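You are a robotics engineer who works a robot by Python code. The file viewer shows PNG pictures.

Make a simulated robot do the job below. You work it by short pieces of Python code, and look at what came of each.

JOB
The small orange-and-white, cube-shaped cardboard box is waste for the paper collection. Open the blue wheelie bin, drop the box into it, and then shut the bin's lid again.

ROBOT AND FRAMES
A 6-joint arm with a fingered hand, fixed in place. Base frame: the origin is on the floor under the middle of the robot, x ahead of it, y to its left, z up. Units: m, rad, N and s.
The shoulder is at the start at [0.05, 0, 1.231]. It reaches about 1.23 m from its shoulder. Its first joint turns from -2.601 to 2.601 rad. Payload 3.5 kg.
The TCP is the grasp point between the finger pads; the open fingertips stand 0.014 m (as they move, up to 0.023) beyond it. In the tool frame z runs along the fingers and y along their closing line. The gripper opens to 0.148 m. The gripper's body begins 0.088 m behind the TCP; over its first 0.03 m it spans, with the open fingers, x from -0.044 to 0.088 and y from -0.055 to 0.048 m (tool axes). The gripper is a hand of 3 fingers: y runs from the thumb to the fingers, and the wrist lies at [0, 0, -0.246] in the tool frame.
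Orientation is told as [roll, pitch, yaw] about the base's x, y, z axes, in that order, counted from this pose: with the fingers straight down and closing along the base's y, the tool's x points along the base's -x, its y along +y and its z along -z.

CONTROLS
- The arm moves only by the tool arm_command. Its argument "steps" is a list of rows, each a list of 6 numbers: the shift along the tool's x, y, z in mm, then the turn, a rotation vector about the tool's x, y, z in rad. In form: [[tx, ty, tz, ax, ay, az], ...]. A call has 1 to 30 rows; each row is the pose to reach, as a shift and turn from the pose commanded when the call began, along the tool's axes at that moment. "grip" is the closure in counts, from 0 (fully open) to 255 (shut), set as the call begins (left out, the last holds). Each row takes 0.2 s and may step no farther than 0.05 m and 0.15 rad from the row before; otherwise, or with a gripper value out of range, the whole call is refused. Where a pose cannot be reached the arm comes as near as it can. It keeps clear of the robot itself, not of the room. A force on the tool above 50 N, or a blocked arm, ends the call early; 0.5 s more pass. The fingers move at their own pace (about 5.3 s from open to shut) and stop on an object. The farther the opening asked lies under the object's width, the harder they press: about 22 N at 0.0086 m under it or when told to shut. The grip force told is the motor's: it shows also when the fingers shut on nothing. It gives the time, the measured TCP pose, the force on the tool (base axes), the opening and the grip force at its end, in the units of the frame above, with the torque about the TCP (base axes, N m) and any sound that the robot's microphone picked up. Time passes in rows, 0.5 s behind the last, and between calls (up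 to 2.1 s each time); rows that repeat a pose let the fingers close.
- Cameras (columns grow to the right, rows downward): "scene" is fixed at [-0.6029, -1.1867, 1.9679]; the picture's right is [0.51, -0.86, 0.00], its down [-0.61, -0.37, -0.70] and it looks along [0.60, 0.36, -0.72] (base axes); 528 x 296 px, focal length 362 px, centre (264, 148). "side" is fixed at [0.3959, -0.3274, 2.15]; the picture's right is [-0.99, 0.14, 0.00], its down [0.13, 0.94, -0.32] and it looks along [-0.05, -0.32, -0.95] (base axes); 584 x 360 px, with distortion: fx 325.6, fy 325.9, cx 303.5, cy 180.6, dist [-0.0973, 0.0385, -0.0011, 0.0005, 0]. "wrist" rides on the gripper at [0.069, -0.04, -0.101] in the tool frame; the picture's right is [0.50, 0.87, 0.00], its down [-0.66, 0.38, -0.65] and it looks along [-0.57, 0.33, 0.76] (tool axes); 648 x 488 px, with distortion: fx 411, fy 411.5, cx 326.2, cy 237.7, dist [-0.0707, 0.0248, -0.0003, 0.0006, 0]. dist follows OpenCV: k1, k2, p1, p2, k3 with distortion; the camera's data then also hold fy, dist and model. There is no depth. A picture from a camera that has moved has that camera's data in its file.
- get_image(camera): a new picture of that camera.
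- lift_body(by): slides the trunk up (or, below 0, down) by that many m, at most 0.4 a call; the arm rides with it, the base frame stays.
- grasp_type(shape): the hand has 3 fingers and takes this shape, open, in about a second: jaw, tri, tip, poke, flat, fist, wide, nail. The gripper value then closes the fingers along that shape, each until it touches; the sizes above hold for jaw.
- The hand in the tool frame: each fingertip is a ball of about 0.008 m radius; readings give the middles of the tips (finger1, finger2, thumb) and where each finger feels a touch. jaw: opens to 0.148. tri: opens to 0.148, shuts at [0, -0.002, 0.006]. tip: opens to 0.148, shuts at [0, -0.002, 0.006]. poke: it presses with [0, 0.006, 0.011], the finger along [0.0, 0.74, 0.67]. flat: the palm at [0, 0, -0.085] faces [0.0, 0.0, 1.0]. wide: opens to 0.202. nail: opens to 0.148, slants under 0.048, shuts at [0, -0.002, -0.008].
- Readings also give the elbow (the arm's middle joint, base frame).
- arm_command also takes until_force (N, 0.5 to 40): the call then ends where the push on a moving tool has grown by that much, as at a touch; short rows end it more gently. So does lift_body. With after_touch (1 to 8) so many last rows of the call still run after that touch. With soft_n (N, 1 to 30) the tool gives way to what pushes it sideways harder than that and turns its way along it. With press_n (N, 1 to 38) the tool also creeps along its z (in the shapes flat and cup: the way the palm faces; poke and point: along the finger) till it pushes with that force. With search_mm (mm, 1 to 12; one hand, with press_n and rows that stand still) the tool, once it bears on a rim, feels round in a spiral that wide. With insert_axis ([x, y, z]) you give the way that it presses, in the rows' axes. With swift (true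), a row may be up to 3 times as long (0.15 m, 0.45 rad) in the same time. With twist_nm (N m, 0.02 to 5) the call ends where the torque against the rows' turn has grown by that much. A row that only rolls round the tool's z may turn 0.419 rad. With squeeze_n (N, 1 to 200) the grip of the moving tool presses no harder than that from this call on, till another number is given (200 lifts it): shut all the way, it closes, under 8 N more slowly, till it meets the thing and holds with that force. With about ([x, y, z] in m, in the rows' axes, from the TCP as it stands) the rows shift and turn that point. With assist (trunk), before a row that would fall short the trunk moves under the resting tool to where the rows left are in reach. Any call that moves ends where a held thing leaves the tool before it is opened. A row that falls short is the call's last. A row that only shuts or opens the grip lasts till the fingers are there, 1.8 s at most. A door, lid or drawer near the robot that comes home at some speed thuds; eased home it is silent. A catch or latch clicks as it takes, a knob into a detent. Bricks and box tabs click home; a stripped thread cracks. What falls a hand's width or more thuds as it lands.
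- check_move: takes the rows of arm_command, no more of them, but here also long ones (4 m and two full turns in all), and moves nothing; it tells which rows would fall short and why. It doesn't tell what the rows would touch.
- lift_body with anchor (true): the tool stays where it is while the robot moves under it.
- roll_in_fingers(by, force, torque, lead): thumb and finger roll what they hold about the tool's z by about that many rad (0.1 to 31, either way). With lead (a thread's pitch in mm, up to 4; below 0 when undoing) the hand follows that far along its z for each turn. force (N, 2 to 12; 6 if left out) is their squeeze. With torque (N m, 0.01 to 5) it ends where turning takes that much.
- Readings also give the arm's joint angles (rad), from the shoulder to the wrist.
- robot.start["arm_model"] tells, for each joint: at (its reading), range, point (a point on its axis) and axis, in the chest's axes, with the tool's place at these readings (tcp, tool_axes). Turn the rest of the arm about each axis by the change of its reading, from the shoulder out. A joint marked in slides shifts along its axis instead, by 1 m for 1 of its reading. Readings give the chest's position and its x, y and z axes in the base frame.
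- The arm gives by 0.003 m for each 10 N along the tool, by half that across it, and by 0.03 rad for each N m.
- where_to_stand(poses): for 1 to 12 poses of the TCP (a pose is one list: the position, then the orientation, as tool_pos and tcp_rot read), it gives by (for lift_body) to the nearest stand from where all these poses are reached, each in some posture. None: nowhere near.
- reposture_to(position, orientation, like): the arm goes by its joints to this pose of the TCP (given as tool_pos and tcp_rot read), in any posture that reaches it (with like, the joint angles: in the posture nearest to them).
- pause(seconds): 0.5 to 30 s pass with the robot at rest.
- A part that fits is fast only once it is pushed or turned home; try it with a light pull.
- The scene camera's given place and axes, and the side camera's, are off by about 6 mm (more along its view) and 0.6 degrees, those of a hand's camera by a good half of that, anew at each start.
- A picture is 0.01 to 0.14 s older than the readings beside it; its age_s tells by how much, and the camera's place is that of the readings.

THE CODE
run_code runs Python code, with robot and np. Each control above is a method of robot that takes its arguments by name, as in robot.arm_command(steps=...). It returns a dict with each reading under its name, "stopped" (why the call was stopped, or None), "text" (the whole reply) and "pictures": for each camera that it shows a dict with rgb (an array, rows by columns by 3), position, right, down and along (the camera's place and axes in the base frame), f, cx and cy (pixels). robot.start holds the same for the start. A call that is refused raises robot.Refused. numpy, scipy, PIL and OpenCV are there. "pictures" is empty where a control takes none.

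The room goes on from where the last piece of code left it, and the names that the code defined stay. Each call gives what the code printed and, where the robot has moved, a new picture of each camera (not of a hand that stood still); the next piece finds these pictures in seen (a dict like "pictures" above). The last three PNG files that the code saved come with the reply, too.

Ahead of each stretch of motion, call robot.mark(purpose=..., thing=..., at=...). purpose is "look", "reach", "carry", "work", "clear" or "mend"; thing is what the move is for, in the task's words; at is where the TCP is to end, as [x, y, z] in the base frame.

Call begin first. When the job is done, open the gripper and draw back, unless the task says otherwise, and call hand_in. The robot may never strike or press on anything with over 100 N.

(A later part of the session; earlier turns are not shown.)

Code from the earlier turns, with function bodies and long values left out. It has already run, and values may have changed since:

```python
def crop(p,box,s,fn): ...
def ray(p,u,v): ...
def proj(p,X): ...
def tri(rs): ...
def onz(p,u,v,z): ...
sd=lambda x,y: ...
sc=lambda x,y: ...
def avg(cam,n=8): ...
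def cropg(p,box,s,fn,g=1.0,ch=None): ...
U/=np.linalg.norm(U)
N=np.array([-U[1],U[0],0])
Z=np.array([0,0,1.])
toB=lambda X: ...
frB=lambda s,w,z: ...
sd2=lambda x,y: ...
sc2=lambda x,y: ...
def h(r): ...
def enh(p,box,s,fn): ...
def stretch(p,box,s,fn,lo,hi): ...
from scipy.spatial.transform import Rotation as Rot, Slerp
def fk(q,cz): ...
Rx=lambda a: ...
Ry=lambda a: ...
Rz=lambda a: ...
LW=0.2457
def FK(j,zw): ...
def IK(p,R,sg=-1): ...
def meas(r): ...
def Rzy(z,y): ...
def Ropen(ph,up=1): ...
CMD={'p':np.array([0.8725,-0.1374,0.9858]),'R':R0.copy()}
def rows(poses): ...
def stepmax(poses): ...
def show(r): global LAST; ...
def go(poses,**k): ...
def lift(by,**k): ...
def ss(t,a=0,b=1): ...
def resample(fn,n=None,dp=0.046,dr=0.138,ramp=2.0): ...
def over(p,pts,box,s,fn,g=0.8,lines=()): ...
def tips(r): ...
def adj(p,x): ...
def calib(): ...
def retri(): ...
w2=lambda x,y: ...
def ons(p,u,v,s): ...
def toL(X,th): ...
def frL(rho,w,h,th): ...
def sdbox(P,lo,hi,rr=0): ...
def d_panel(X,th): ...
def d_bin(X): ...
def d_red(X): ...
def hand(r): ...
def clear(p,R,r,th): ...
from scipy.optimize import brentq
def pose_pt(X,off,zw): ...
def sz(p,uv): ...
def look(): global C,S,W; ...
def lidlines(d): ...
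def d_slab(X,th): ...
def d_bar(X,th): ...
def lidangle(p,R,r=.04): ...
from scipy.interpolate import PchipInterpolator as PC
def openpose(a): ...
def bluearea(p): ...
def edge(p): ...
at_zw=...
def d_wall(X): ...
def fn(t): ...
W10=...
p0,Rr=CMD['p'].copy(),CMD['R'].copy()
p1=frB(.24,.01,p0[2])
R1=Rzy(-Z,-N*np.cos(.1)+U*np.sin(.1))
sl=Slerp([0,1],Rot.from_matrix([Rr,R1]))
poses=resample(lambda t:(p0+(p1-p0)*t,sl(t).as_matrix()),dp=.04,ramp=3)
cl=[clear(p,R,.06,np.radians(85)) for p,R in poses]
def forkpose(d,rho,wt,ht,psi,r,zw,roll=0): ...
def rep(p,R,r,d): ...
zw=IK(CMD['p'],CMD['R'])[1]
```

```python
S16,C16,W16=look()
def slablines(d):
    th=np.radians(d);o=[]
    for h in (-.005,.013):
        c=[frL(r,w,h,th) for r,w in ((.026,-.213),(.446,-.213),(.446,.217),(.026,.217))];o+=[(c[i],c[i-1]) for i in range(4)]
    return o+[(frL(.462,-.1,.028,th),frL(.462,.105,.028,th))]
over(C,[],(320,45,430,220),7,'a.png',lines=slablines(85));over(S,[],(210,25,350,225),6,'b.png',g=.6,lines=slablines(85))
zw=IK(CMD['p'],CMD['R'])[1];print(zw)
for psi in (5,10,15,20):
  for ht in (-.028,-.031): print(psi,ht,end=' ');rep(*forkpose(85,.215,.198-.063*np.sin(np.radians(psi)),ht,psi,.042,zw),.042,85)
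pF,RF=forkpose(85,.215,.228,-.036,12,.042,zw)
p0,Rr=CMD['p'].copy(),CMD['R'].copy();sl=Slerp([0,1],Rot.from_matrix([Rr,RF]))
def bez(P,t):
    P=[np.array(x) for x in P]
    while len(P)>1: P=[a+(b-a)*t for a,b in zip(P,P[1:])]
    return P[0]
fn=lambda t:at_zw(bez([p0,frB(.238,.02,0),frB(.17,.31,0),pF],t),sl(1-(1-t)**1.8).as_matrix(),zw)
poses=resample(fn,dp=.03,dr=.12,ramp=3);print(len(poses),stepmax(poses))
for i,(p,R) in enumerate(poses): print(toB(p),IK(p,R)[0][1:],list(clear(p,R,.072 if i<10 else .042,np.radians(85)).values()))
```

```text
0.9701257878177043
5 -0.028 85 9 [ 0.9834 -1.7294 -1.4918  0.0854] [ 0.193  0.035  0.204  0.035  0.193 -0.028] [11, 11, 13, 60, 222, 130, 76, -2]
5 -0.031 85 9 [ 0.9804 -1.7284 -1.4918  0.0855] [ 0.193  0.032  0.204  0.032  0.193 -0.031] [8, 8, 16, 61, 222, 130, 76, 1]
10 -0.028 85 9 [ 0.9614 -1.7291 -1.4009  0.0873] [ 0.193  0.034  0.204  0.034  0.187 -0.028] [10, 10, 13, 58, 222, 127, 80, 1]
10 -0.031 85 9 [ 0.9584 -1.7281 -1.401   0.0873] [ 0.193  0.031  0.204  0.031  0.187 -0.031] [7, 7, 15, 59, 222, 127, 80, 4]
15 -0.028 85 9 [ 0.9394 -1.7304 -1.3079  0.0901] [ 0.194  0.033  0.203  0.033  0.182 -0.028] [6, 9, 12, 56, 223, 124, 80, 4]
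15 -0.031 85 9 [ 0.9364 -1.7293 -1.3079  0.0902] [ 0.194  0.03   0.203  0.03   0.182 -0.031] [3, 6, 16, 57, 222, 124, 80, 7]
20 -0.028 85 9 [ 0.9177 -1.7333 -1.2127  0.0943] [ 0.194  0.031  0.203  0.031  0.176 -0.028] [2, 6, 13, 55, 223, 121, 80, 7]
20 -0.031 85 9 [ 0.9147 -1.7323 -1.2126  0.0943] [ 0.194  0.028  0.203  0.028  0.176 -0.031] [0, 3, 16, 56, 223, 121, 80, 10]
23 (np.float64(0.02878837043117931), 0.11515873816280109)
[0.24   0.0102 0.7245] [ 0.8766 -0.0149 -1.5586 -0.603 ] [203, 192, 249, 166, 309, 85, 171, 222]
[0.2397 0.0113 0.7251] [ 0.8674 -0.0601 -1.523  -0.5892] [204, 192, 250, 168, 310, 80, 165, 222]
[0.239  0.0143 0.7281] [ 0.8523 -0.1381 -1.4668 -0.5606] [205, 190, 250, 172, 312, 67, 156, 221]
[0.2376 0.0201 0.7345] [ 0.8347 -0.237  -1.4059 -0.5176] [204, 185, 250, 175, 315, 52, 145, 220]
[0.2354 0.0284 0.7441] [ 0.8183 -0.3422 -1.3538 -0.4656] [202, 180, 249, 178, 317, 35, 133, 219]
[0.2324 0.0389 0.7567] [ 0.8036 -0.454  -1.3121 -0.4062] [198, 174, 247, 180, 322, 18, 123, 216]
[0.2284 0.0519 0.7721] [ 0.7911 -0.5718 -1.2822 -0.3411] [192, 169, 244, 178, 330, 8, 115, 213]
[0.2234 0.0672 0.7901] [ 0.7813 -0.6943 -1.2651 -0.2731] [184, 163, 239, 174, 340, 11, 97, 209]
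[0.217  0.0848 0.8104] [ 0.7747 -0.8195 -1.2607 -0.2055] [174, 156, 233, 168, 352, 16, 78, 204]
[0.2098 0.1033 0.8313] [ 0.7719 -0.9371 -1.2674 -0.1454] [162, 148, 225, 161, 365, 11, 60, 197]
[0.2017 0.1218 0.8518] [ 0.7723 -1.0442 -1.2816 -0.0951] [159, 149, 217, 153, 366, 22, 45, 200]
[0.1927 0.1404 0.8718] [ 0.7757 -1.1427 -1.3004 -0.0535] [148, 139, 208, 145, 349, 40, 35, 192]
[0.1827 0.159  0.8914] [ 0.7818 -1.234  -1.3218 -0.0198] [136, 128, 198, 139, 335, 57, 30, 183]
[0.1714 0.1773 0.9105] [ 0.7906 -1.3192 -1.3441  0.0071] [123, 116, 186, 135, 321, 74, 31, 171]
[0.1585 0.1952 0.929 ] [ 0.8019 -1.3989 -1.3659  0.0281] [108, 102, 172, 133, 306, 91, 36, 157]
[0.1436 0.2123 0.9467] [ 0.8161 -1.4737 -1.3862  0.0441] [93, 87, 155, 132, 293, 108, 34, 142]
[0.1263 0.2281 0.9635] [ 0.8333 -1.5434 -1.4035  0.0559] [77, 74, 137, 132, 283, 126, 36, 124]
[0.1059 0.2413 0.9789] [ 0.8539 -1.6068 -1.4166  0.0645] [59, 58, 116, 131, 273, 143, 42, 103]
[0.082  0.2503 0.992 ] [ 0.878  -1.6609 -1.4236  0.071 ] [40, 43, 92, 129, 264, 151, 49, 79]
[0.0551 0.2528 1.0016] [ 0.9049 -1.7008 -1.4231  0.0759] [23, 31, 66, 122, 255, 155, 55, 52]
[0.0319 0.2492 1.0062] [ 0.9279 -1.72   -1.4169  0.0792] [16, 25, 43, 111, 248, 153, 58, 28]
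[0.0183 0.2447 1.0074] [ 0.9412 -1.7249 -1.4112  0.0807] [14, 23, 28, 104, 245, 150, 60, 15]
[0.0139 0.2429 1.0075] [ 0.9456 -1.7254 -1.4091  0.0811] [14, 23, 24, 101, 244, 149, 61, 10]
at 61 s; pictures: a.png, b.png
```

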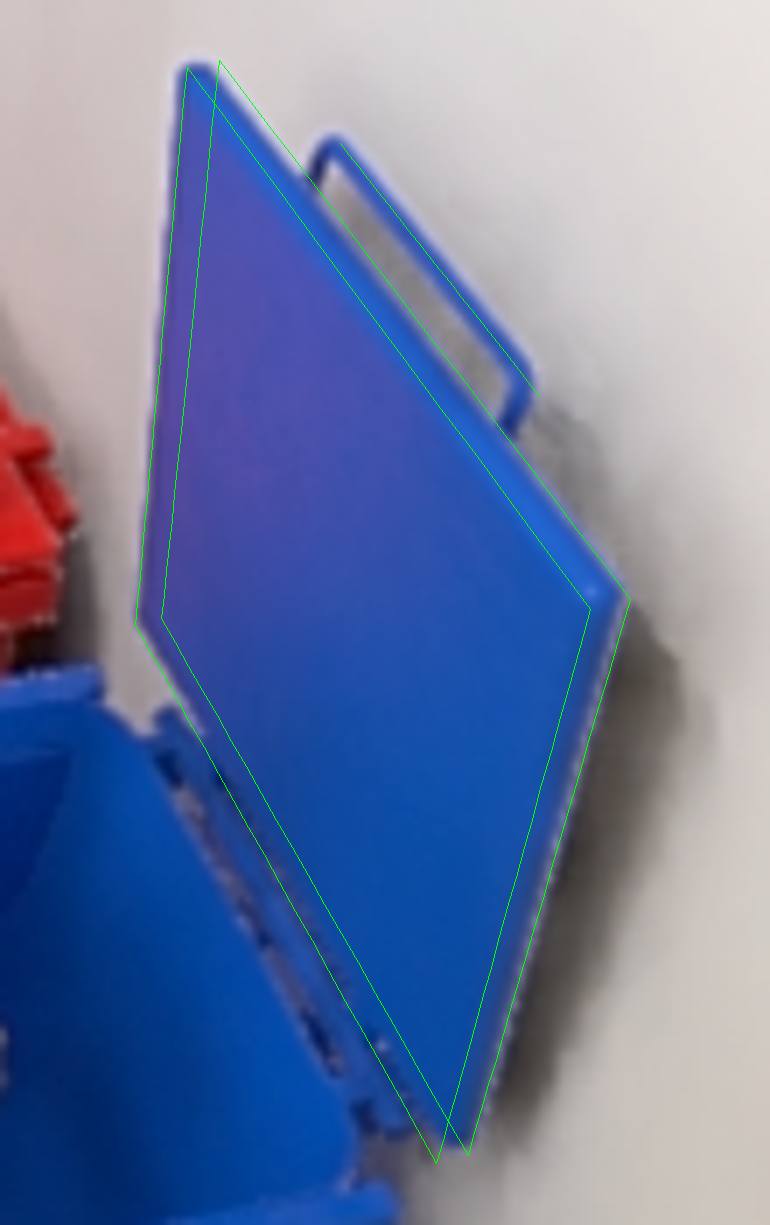

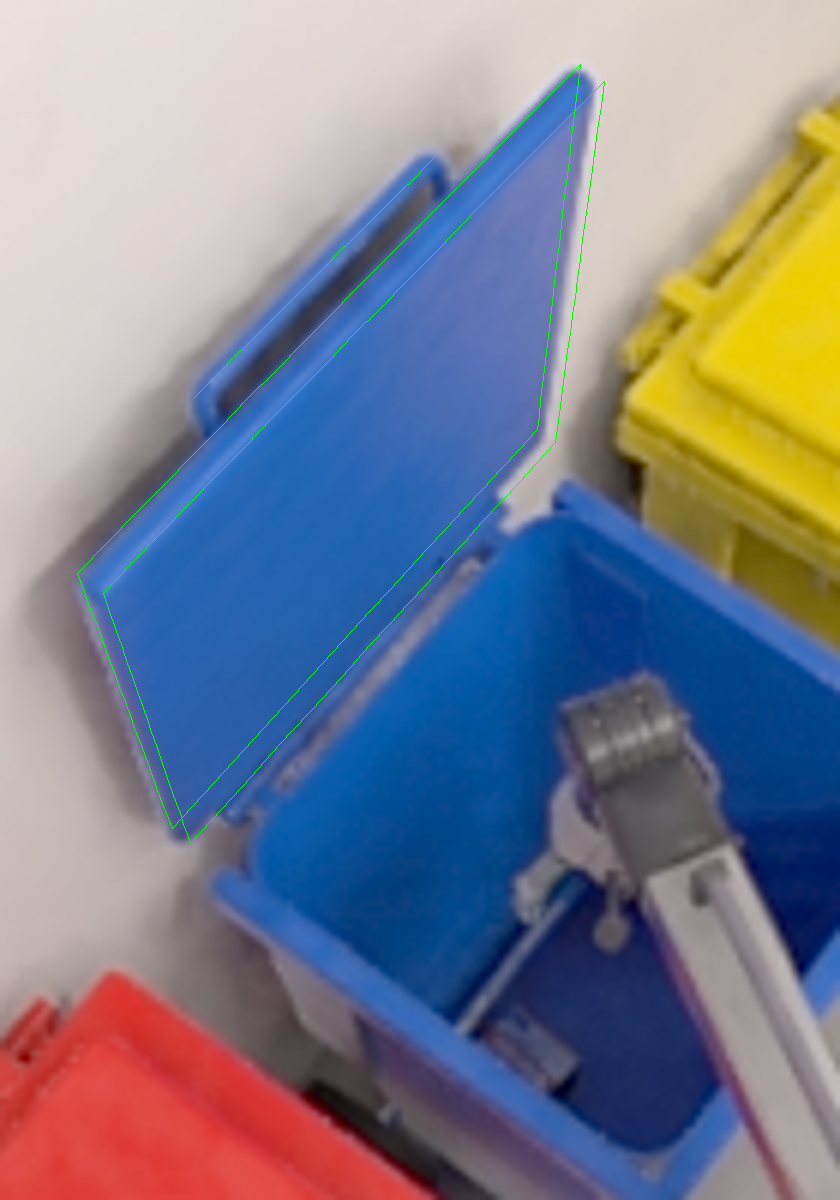

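```python
pF,RF=forkpose(85,.215,.234,-.046,12,.042,zw);sl=Slerp([0,1],Rot.from_matrix([Rr,RF]))
fn=lambda t:at_zw(bez([p0,frB(.238,-.02,0),frB(.22,-.02,0),frB(.14,.29,0),pF],t),sl(1-(1-t)**2.2).as_matrix(),zw)
poses=resample(fn,dp=.034,dr=.12,ramp=3);print(len(poses),stepmax(poses))
cl=[clear(p,R,.072 if i<10 else .042,np.radians(85)) for i,(p,R) in enumerate(poses)];mn={k:min(c[k] for c in cl) for k in cl[0]};print(mn);print(toB(np.array([p for p,R in poses])))
c=robot.check_move(steps=rows(poses))['text'];print(c)
if 'every row' in c and mn['bin']>40 and mn['red']>40 and min(mn.values())>=14:
    robot.mark(purpose='reach',thing="blue wheelie bin's lid",at=list(map(float,frB(.01,.2,1.007))))
    r17=go(poses,grip=138)
    S17,C17,W17=look()
    over(W,tips(r17),(0,0,648,488),2,'c.png',g=.6,lines=slablines(85));over(S,tips(r17),(170,90,290,230),8,'b.png',g=.6,lines=slablines(85))
```

```text
23 (np.float64(0.033510945482906555), 0.11831362483008326)
{'f1': 16, 'f2': 25, 'th': 35, 'body': 106, 'bar': 248, 'bin': 27, 'red': 57, 'wall': 20}
[[ 0.24    0.0094  0.7245]
 [ 0.2398  0.0076  0.7252]
 [ 0.2394  0.0047  0.7283]
 [ 0.2386  0.0019  0.7351]
 [ 0.2374  0.      0.7452]
 [ 0.2358 -0.0006  0.7584]
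 [ 0.2336  0.0004  0.7746]
 [ 0.2306  0.0035  0.7935]
 [ 0.2266  0.0094  0.8149]
 [ 0.2212  0.0189  0.8385]
 [ 0.2142  0.0328  0.8639]
 [ 0.2051  0.0517  0.8897]
 [ 0.1947  0.0736  0.9129]
 [ 0.1831  0.0976  0.9332]
 [ 0.1701  0.123   0.9507]
 [ 0.1556  0.1493  0.9657]
 [ 0.1393  0.1757  0.9784]
 [ 0.1208  0.2015  0.9889]
 [ 0.099   0.2255  0.9973]
 [ 0.0724  0.2448  1.0034]
 [ 0.0458  0.2522  1.0061]
 [ 0.0292  0.2505  1.0066]
 [ 0.0239  0.2489  1.0066]]
every row is in reach
fingertips at the last pose, as now bent (base frame): [[0.628, -0.868, 0.952], [0.634, -0.851, 1.069], [0.547, -0.805, 1.002]]
at 61 s; pictures: scene, wrist, side
```

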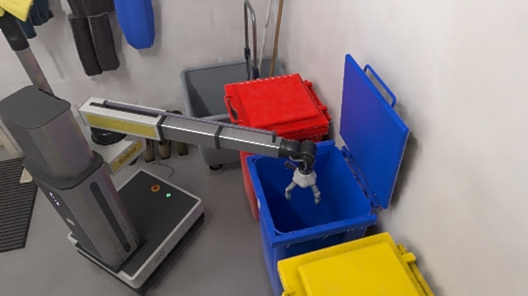

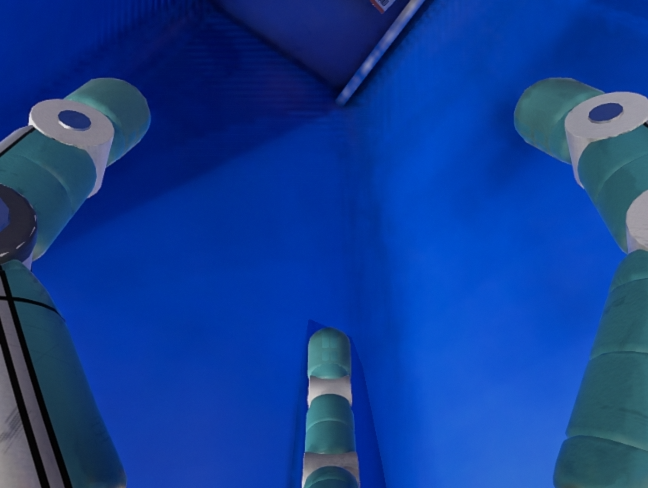

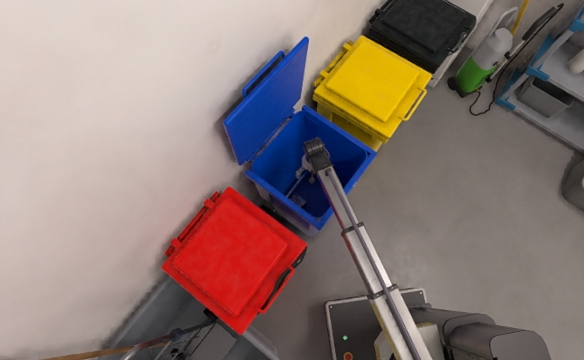

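```python
fn=lambda t:at_zw(bez([p0,frB(.235,-.065,0),frB(.21,-.05,0),frB(.14,.30,0),pF],t),sl(1-(1-t)**2.2).as_matrix(),zw)
poses=resample(fn,dp=.036,dr=.12,ramp=3);print(len(poses),stepmax(poses))
cl=[clear(p,R,.072 if i<10 else .042,np.radians(85)) for i,(p,R) in enumerate(poses)];mn={k:min(c[k] for c in cl) for k in cl[0]};print(mn)
c=robot.check_move(steps=rows(poses))['text'];print(c)
if 'every row' in c and mn['bin']>38 and mn['red']>40 and min(mn.values())>=14:
    robot.mark(purpose='reach',thing="blue wheelie bin's lid",at=list(map(float,frB(.01,.2,1.007))))
    r17=go(poses,grip=138)
    S17,C17,W17=look()
    over(W,tips(r17),(0,0,648,488),2,'c.png',g=.6,lines=slablines(85));over(S,tips(r17),(170,90,290,230),8,'b.png',g=.6,lines=slablines(85))
```

```text
23 (np.float64(0.03532021715719205), 0.11776523160801419)
{'f1': 16, 'f2': 25, 'th': 35, 'body': 100, 'bar': 248, 'bin': 41, 'red': 57, 'wall': 20}
every row is in reach
fingertips at the last pose, as now bent (base frame): [[0.628, -0.868, 0.952], [0.634, -0.851, 1.069], [0.547, -0.805, 1.002]]
time_s: 65.9
tool_pos: [0.6052, -0.8359, 1.0052]
tcp_rot: [2.77, -1.413, 1.36]
wrist_force: [0.7, -0.7, -0.1]
torque: [0.04, 0.0, -0.01]
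opening: 0.0672
grip_force: 0.0
shape: jaw
fingertips: [[0.036, 0.0211, 0.005], [-0.0361, 0.0212, 0.0062], [-0.0006, -0.0423, 0.006]]
joint angles: [0.744, 0.0, 0.246, 0.25, -1.721, -1.417, 0.082]
elbow: [0.6654, -0.566, 0.9711]
joints allow a turn about the tool's z of: [2.793, -2.967]
trunk travel left (down, up): [-0.483, 0.487]
chest position: [-0.0005, 0.0009, 0.9698]
chest axes: [[1.0, 0.0, 0.0], [0.0, 1.0, 0.0], [0.0, 0.0, 1.0]]
B tcp [0.0232 0.2496 1.0052] err [ 0.001   0.     -0.0014] [ 0.0013 -0.002   0.0006]
B tips [[-0.0015  0.2446  0.9716]
 [ 0.0044  0.2529  1.043 ]
 [ 0.0632  0.2347  1.0043]]
at 66 s; pictures: scene, wrist, side, c.png, b.png
```

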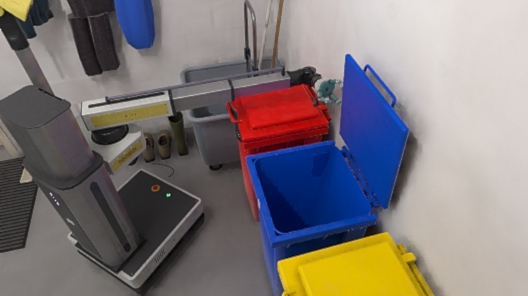

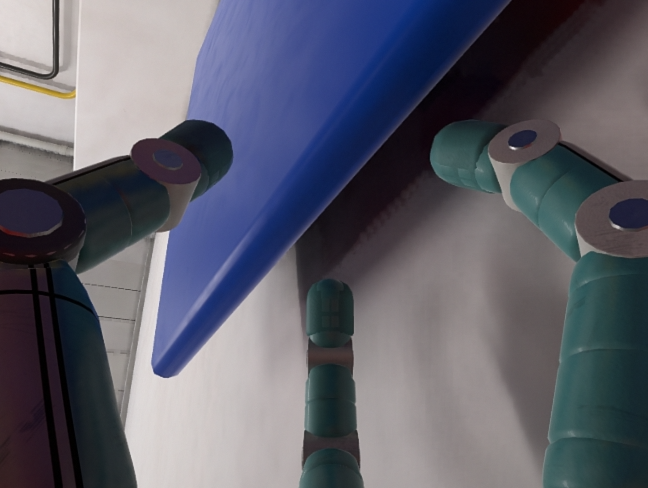

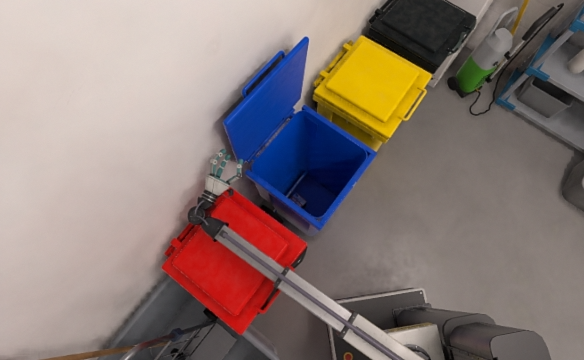

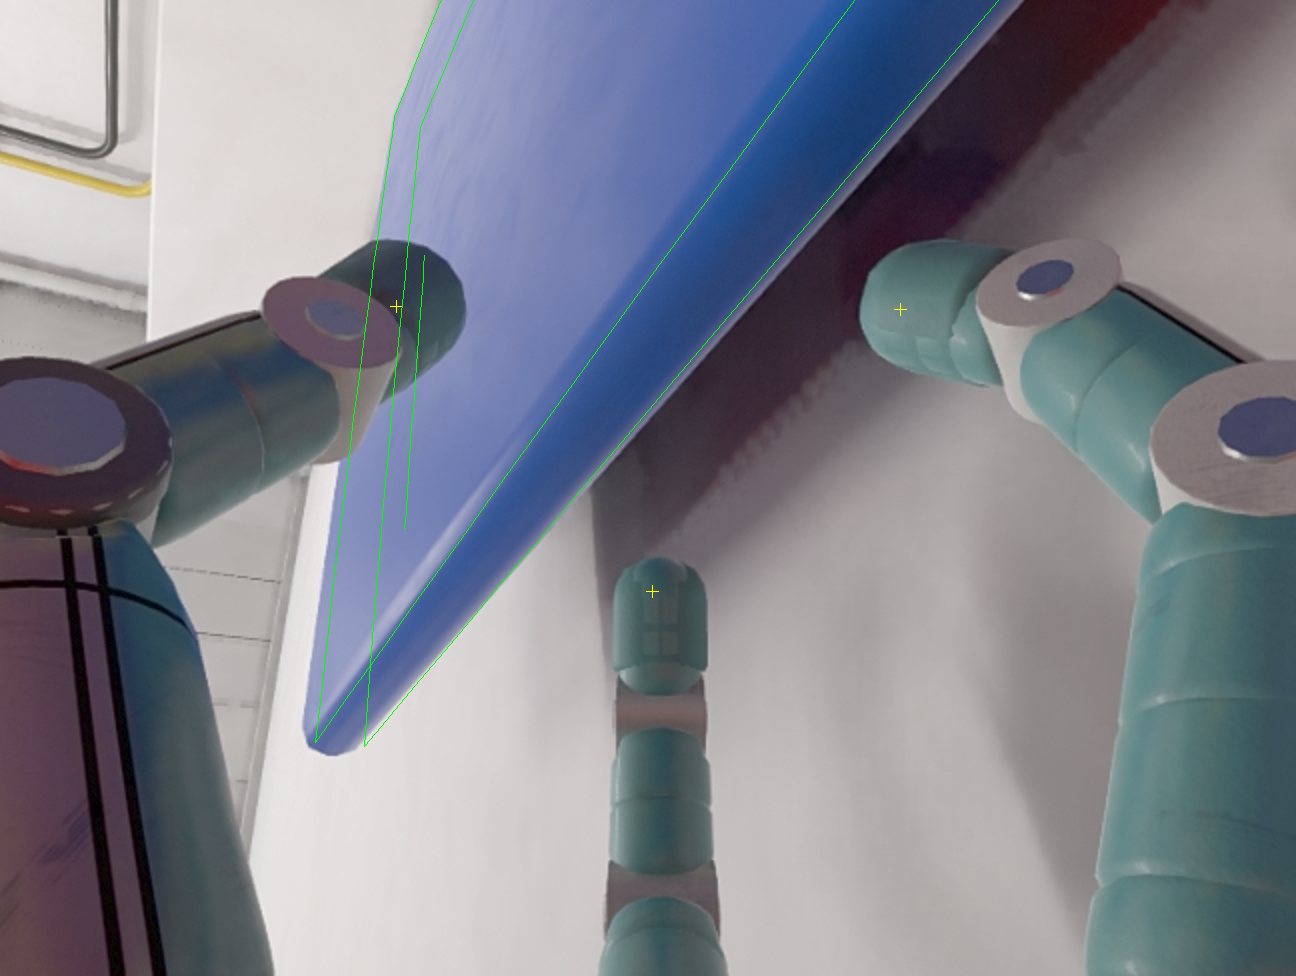

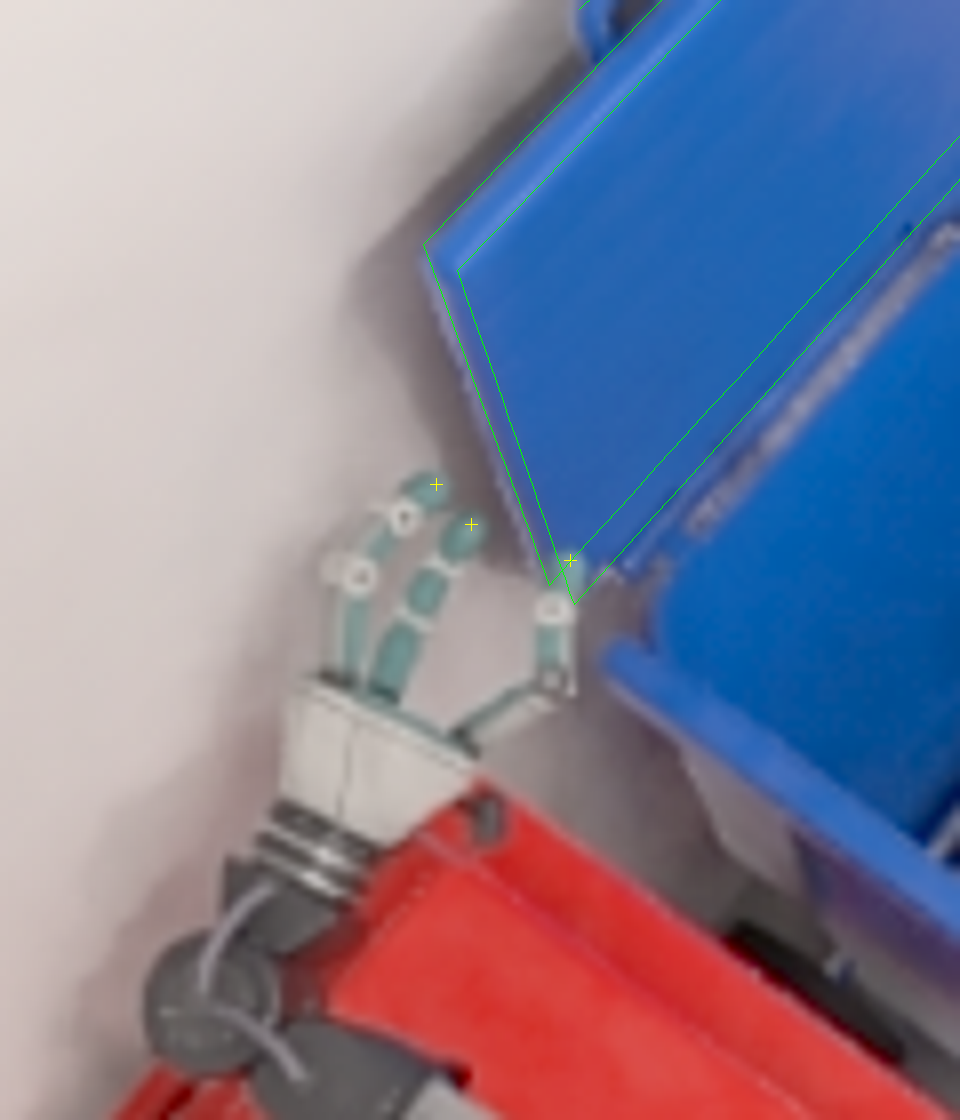

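```python
fn=lambda t:forkpose(85,.215,.234+(.187-.234)*t,-.046+.013*(1-(1-min(t/.5,1))**2),12,.042,zw)
poses=resample(fn,n=8)
for p,R in poses: rep(p,R,.042,85)
r18=go(poses,until_force=6)
S18,C18,W18=look()
over(W,tips(r18),(0,0,648,488),2,'c.png',g=.6,lines=slablines(85))
ds=[2.5,10,20,30,40,55,70,80,85]
KP=PC(ds,np.array([[.415,.200,-.016,35],[.408,.193,-.016,32],[.38,.186,-.016,27],[.34,.182,-.016,22],[.30,.181,-.016,18],[.25,.182,-.016,15],[.222,.184,-.022,13],[.216,.186,-.030,12.2],[.215,.187,-.033,12]]))
closepose=lambda d:forkpose(d,*KP(d),.042,zw)
for d in np.linspace(85,2.5,18): rep(*closepose(d),.042,d)
```

```text
85 9 [ 0.9374 -1.7223 -1.4143  0.0805] [ 0.241  0.017  0.251  0.017  0.233 -0.044] [15, 24, 33, 107, 247, 152, 59, 19]
85 9 [ 0.9415 -1.724  -1.4091  0.0812] [ 0.237  0.021  0.246  0.021  0.228 -0.04 ] [12, 21, 27, 102, 244, 149, 61, 14]
85 9 [ 0.9458 -1.7257 -1.4014  0.0823] [ 0.229  0.026  0.239  0.026  0.221 -0.035] [9, 17, 21, 94, 240, 145, 63, 10]
85 9 [ 0.9479 -1.7268 -1.3929  0.0837] [ 0.221  0.028  0.231  0.028  0.213 -0.033] [7, 12, 18, 85, 236, 140, 66, 7]
85 9 [ 0.9478 -1.7271 -1.384   0.0851] [ 0.213  0.028  0.223  0.028  0.204 -0.033] [5, 7, 18, 77, 231, 135, 71, 7]
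85 9 [ 0.9477 -1.7274 -1.3751  0.0865] [ 0.204  0.028  0.214  0.028  0.196 -0.033] [5, 5, 17, 69, 227, 131, 75, 7]
85 9 [ 0.9476 -1.7276 -1.3684  0.0876] [ 0.198  0.028  0.208  0.028  0.189 -0.033] [4, 5, 17, 62, 224, 127, 79, 7]
85 9 [ 0.9476 -1.7276 -1.3662  0.0879] [ 0.196  0.028  0.206  0.028  0.187 -0.033] [4, 5, 17, 60, 223, 126, 80, 7]
time_s: 68.6
tool_pos: [0.5793, -0.8786, 1.0054]
tcp_rot: [2.77, -1.409, 1.356]
wrist_force: [-0.4, 1.3, 0.2]
torque: [0.02, -0.02, -0.01]
opening: 0.0672
grip_force: 0.1
shape: jaw
fingertips: [[0.036, 0.0211, 0.005], [-0.0361, 0.0212, 0.0062], [-0.0006, -0.0423, 0.006]]
joint angles: [0.794, 0.0, 0.253, 0.257, -1.723, -1.367, 0.089]
elbow: [0.6424, -0.6027, 0.9691]
joints allow a turn about the tool's z of: [2.793, -2.967]
trunk travel left (down, up): [-0.483, 0.487]
chest position: [-0.0005, 0.0008, 0.9698]
chest axes: [[1.0, 0.0, 0.0], [0.0, 1.0, 0.0001], [0.0, -0.0001, 1.0]]
B tcp [0.0108 0.2012 1.0054] err [-0.0004 -0.0006 -0.0023] [ 0.0005 -0.0044 -0.0032]
B tips [[-0.014   0.196   0.9719]
 [-0.008   0.2046  1.0432]
 [ 0.0509  0.1865  1.0044]]
85.0 9 [ 0.9476 -1.7276 -1.3662  0.0879] [ 0.196  0.028  0.206  0.028  0.187 -0.033] [4, 5, 17, 60, 223, 126, 80, 7]
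80.1 9 [ 0.9313 -1.7272 -1.3623  0.1744] [ 0.196  0.031  0.205  0.031  0.186 -0.03 ] [6, 8, 15, 60, 222, 124, 78, 19]
75.3 9 [ 0.9151 -1.7282 -1.356   0.2615] [ 0.197  0.035  0.204  0.035  0.185 -0.026] [10, 11, 11, 60, 219, 122, 76, 31]
70.4 9 [ 0.8976 -1.7306 -1.3477  0.3494] [ 0.198  0.039  0.203  0.039  0.184 -0.022] [13, 15, 7, 60, 215, 121, 74, 44]
65.6 9 [ 0.8772 -1.7355 -1.3378  0.4381] [ 0.199  0.041  0.203  0.041  0.183 -0.02 ] [16, 17, 4, 60, 209, 121, 73, 59]
60.7 10 [ 0.8539 -1.7451 -1.3259  0.5279] [ 0.2    0.043  0.202  0.043  0.183 -0.017] [18, 18, 2, 60, 200, 122, 74, 78]
55.9 10 [ 0.8272 -1.7506 -1.3124  0.6189] [ 0.201  0.044  0.201  0.044  0.182 -0.016] [19, 19, 1, 60, 190, 123, 74, 100]
51.0 10 [ 0.7972 -1.7498 -1.2974  0.711 ] [ 0.203  0.044  0.2    0.044  0.182 -0.016] [19, 18, 1, 59, 177, 124, 73, 125]
46.2 10 [ 0.7638 -1.7466 -1.2801  0.8039] [ 0.204  0.044  0.198  0.044  0.181 -0.016] [19, 17, 0, 57, 162, 126, 72, 154]
41.3 9 [ 0.7274 -1.7336 -1.2583  0.8969] [ 0.205  0.044  0.196  0.044  0.181 -0.016] [20, 15, 1, 54, 145, 128, 70, 185]
36.5 7 [ 0.6882 -1.7068 -1.2273  0.9885] [ 0.207  0.044  0.192  0.044  0.181 -0.016] [20, 12, 1, 50, 128, 130, 67, 218]
31.6 5 [ 0.6454 -1.6659 -1.184   1.0756] [ 0.208  0.045  0.188  0.045  0.182 -0.016] [21, 8, 0, 45, 111, 131, 62, 253]
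26.8 2 [ 0.6027 -1.605  -1.1346  1.1496] [ 0.208  0.046  0.182  0.046  0.183 -0.016] [22, 8, 0, 39, 95, 130, 56, 288]
21.9 -3 [ 0.5613 -1.5203 -1.0788  1.2023] [ 0.208  0.047  0.176  0.047  0.185 -0.016] [23, 19, 1, 35, 80, 112, 49, 322]
17.1 -8 [ 0.5269 -1.4028 -1.0219  1.2218] [ 0.206  0.047  0.17   0.047  0.188 -0.016] [23, 23, 1, 39, 68, 90, 39, 350]
12.2 -15 [ 0.5007 -1.2497 -0.9694  1.2004] [ 0.203  0.046  0.163  0.046  0.191 -0.016] [23, 23, 0, 45, 59, 63, 29, 372]
7.4 -23 [ 0.4904 -1.0553 -0.938   1.1337] [ 0.199  0.043  0.157  0.043  0.195 -0.016] [18, 20, 1, 48, 53, 32, 22, 383]
2.5 -33 [ 0.4954 -0.8273 -0.9432  1.0337] [ 0.195  0.038  0.152  0.038  0.2   -0.016] [13, 14, -2, 51, 47, 1, 18, 385]
at 69 s; pictures: scene, wrist, side, c.png
```

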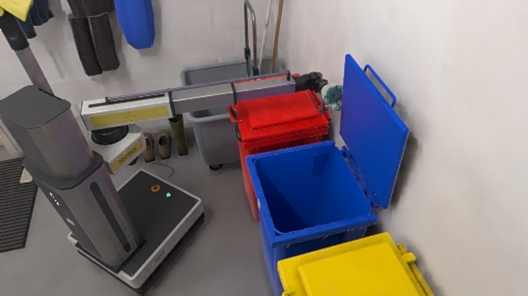

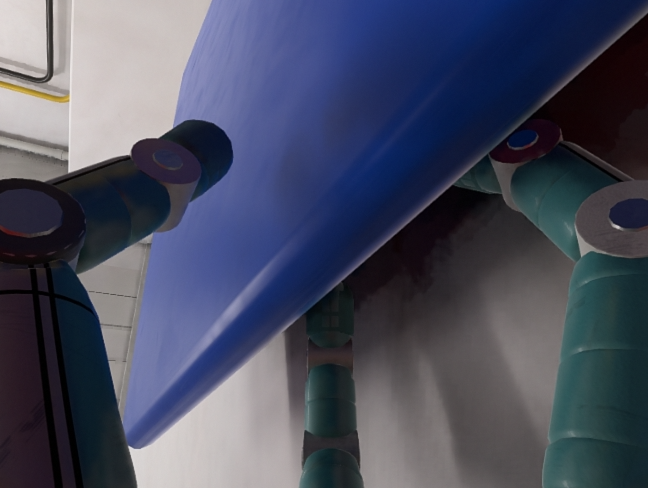

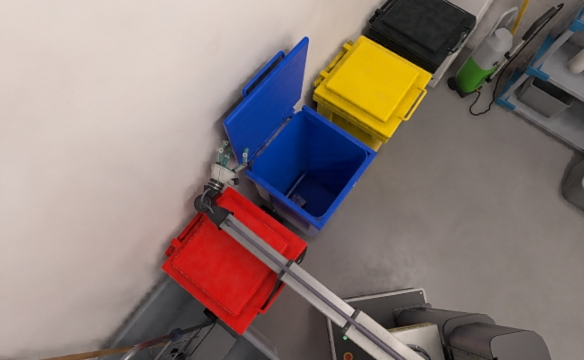

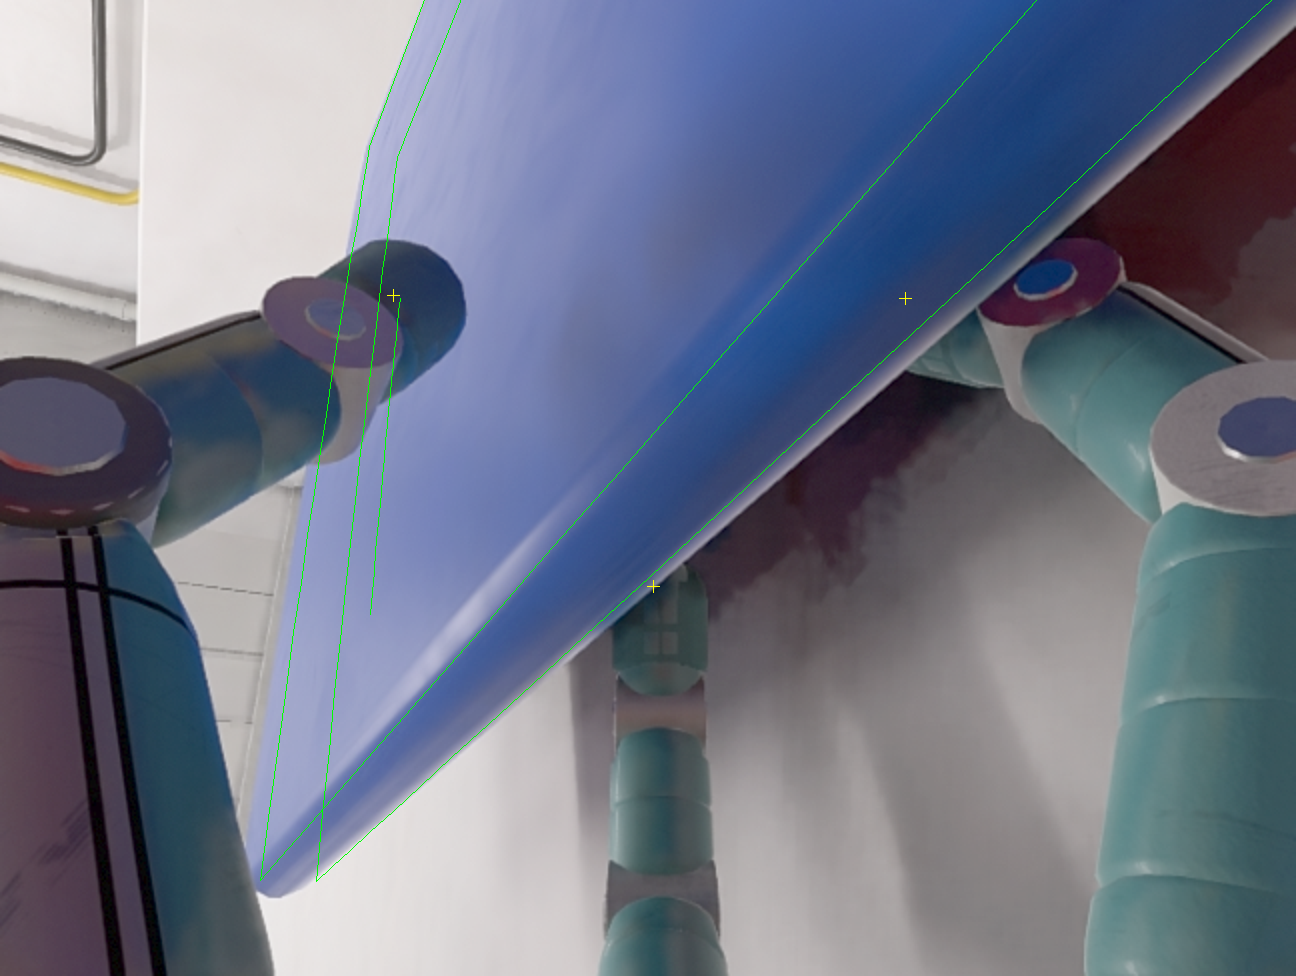

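```python
KP=PC(ds,np.array([[.415,.200,-.016,33],[.410,.193,-.016,29],[.385,.188,-.016,22],[.34,.185,-.016,17],[.30,.183,-.016,15],[.25,.183,-.016,13],[.222,.183,-.022,12],[.216,.185,-.030,12],[.215,.187,-.033,12]]))
for d in np.linspace(85,6,14): rep(*closepose(d),.042,d)
poses=resample(lambda t:closepose(85-79*t),n=30,dr=.2,ramp=4);print(stepmax(poses))
c=robot.check_move(steps=rows(poses))['text'];print(c)
if 'every row' in c:
    robot.mark(purpose='work',thing="shut the blue wheelie bin's lid",at=list(map(float,closepose(2.5)[0])))
    r19=go(poses)
    S19,C19,W19=look()
    over(W,tips(r19),(0,0,648,488),2,'c.png',g=.6,lines=slablines(6)[2:3]+[(frB(.44,.219,.785),frB(.3,.219,.785))]);over(C,tips(r19),(200,90,400,260),6,'a.png',g=.7,lines=slablines(6));over(S,tips(r19),(270,180,370,280),10,'b.png',g=.7,lines=slablines(6))
```

```text
85.0 9 [ 0.9476 -1.7276 -1.3662  0.0879] [ 0.196  0.028  0.206  0.028  0.187 -0.033] [4, 5, 17, 60, 223, 126, 80, 7]
78.9 9 [ 0.9283 -1.7271 -1.3644  0.1962] [ 0.195  0.032  0.203  0.032  0.185 -0.029] [7, 9, 14, 59, 220, 123, 78, 22]
72.8 9 [ 0.9098 -1.7293 -1.3633  0.3049] [ 0.195  0.037  0.202  0.037  0.183 -0.024] [12, 13, 8, 58, 216, 121, 76, 37]
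66.8 9 [ 0.888  -1.733  -1.3622  0.4141] [ 0.196  0.041  0.201  0.041  0.183 -0.02 ] [15, 17, 5, 58, 210, 120, 74, 55]
60.7 10 [ 0.8609 -1.7441 -1.3554  0.5243] [ 0.198  0.043  0.201  0.043  0.183 -0.017] [17, 19, 2, 59, 200, 122, 74, 77]
54.6 10 [ 0.8287 -1.7487 -1.3458  0.636 ] [ 0.2    0.044  0.201  0.044  0.183 -0.016] [19, 20, 1, 60, 188, 123, 73, 105]
48.5 10 [ 0.7909 -1.7467 -1.3335  0.749 ] [ 0.202  0.044  0.2    0.044  0.183 -0.016] [20, 19, 0, 60, 171, 126, 72, 138]
42.5 9 [ 0.7484 -1.735  -1.3169  0.8626] [ 0.204  0.044  0.198  0.044  0.183 -0.016] [20, 17, 1, 57, 152, 128, 70, 176]
36.4 7 [ 0.7036 -1.702  -1.2974  0.9733] [ 0.205  0.045  0.194  0.045  0.183 -0.016] [21, 14, 0, 54, 131, 130, 66, 216]
30.3 4 [ 0.6555 -1.6474 -1.2712  1.077 ] [ 0.206  0.046  0.19   0.046  0.185 -0.016] [22, 10, 1, 50, 110, 131, 60, 258]
24.2 0 [ 0.5996 -1.5699 -1.2165  1.1694] [ 0.206  0.046  0.184  0.046  0.187 -0.016] [23, 18, 1, 45, 88, 123, 52, 305]
18.2 -7 [ 0.5483 -1.4454 -1.1365  1.2273] [ 0.204  0.047  0.175  0.047  0.189 -0.016] [23, 23, 0, 43, 71, 97, 41, 345]
12.1 -15 [ 0.5093 -1.2626 -1.0389  1.2218] [ 0.201  0.046  0.165  0.046  0.192 -0.016] [21, 23, 1, 47, 59, 62, 29, 373]
6.0 -26 [ 0.4962 -1.0152 -0.9796  1.1406] [ 0.196  0.042  0.156  0.042  0.196 -0.016] [15, 19, 0, 50, 51, 24, 19, 385]
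(np.float64(0.018438764295871872), 0.08016490394134021)
every row is in reach
fingertips at the last pose, as now bent (base frame): [[0.33, -0.631, 0.874], [0.26, -0.616, 0.88], [0.296, -0.596, 0.82]]
time_s: 75.1
tool_pos: [0.2971, -0.6099, 0.8615]
tcp_rot: [1.116, -0.087, 2.932]
wrist_force: [-1.1, -1.5, -3.4]
torque: [-0.16, 0.03, 0.01]
opening: 0.0683
grip_force: 0.1
shape: jaw
fingertips: [[0.036, 0.0211, 0.005], [-0.0361, 0.0212, 0.0062], [-0.0002, -0.0405, 0.0051]]
touch: [-, -, [-0.0005, -0.0419, -0.0181]]
joint angles: [0.918, 0.0, 0.026, 0.031, -1.019, -0.981, 1.145]
elbow: [0.2889, -0.3196, 0.9719]
joints allow a turn about the tool's z of: [1.745, -4.014]
trunk travel left (down, up): [-0.483, 0.487]
chest position: [-0.0004, 0.0006, 0.97]
chest axes: [[1.0, 0.0, -0.0001], [0.0, 1.0, 0.0003], [0.0001, -0.0003, 1.0]]
B tcp [0.4002 0.1873 0.8615] err [ 0.0012 -0.0012 -0.001 ] [-0.0004 -0.0001 -0.0013]
B tips [[0.3615 0.1966 0.8751]
 [0.4207 0.1558 0.8809]
 [0.4104 0.1964 0.823 ]]
at 75 s; pictures: scene, wrist, side, c.png, a.png, b.png
```

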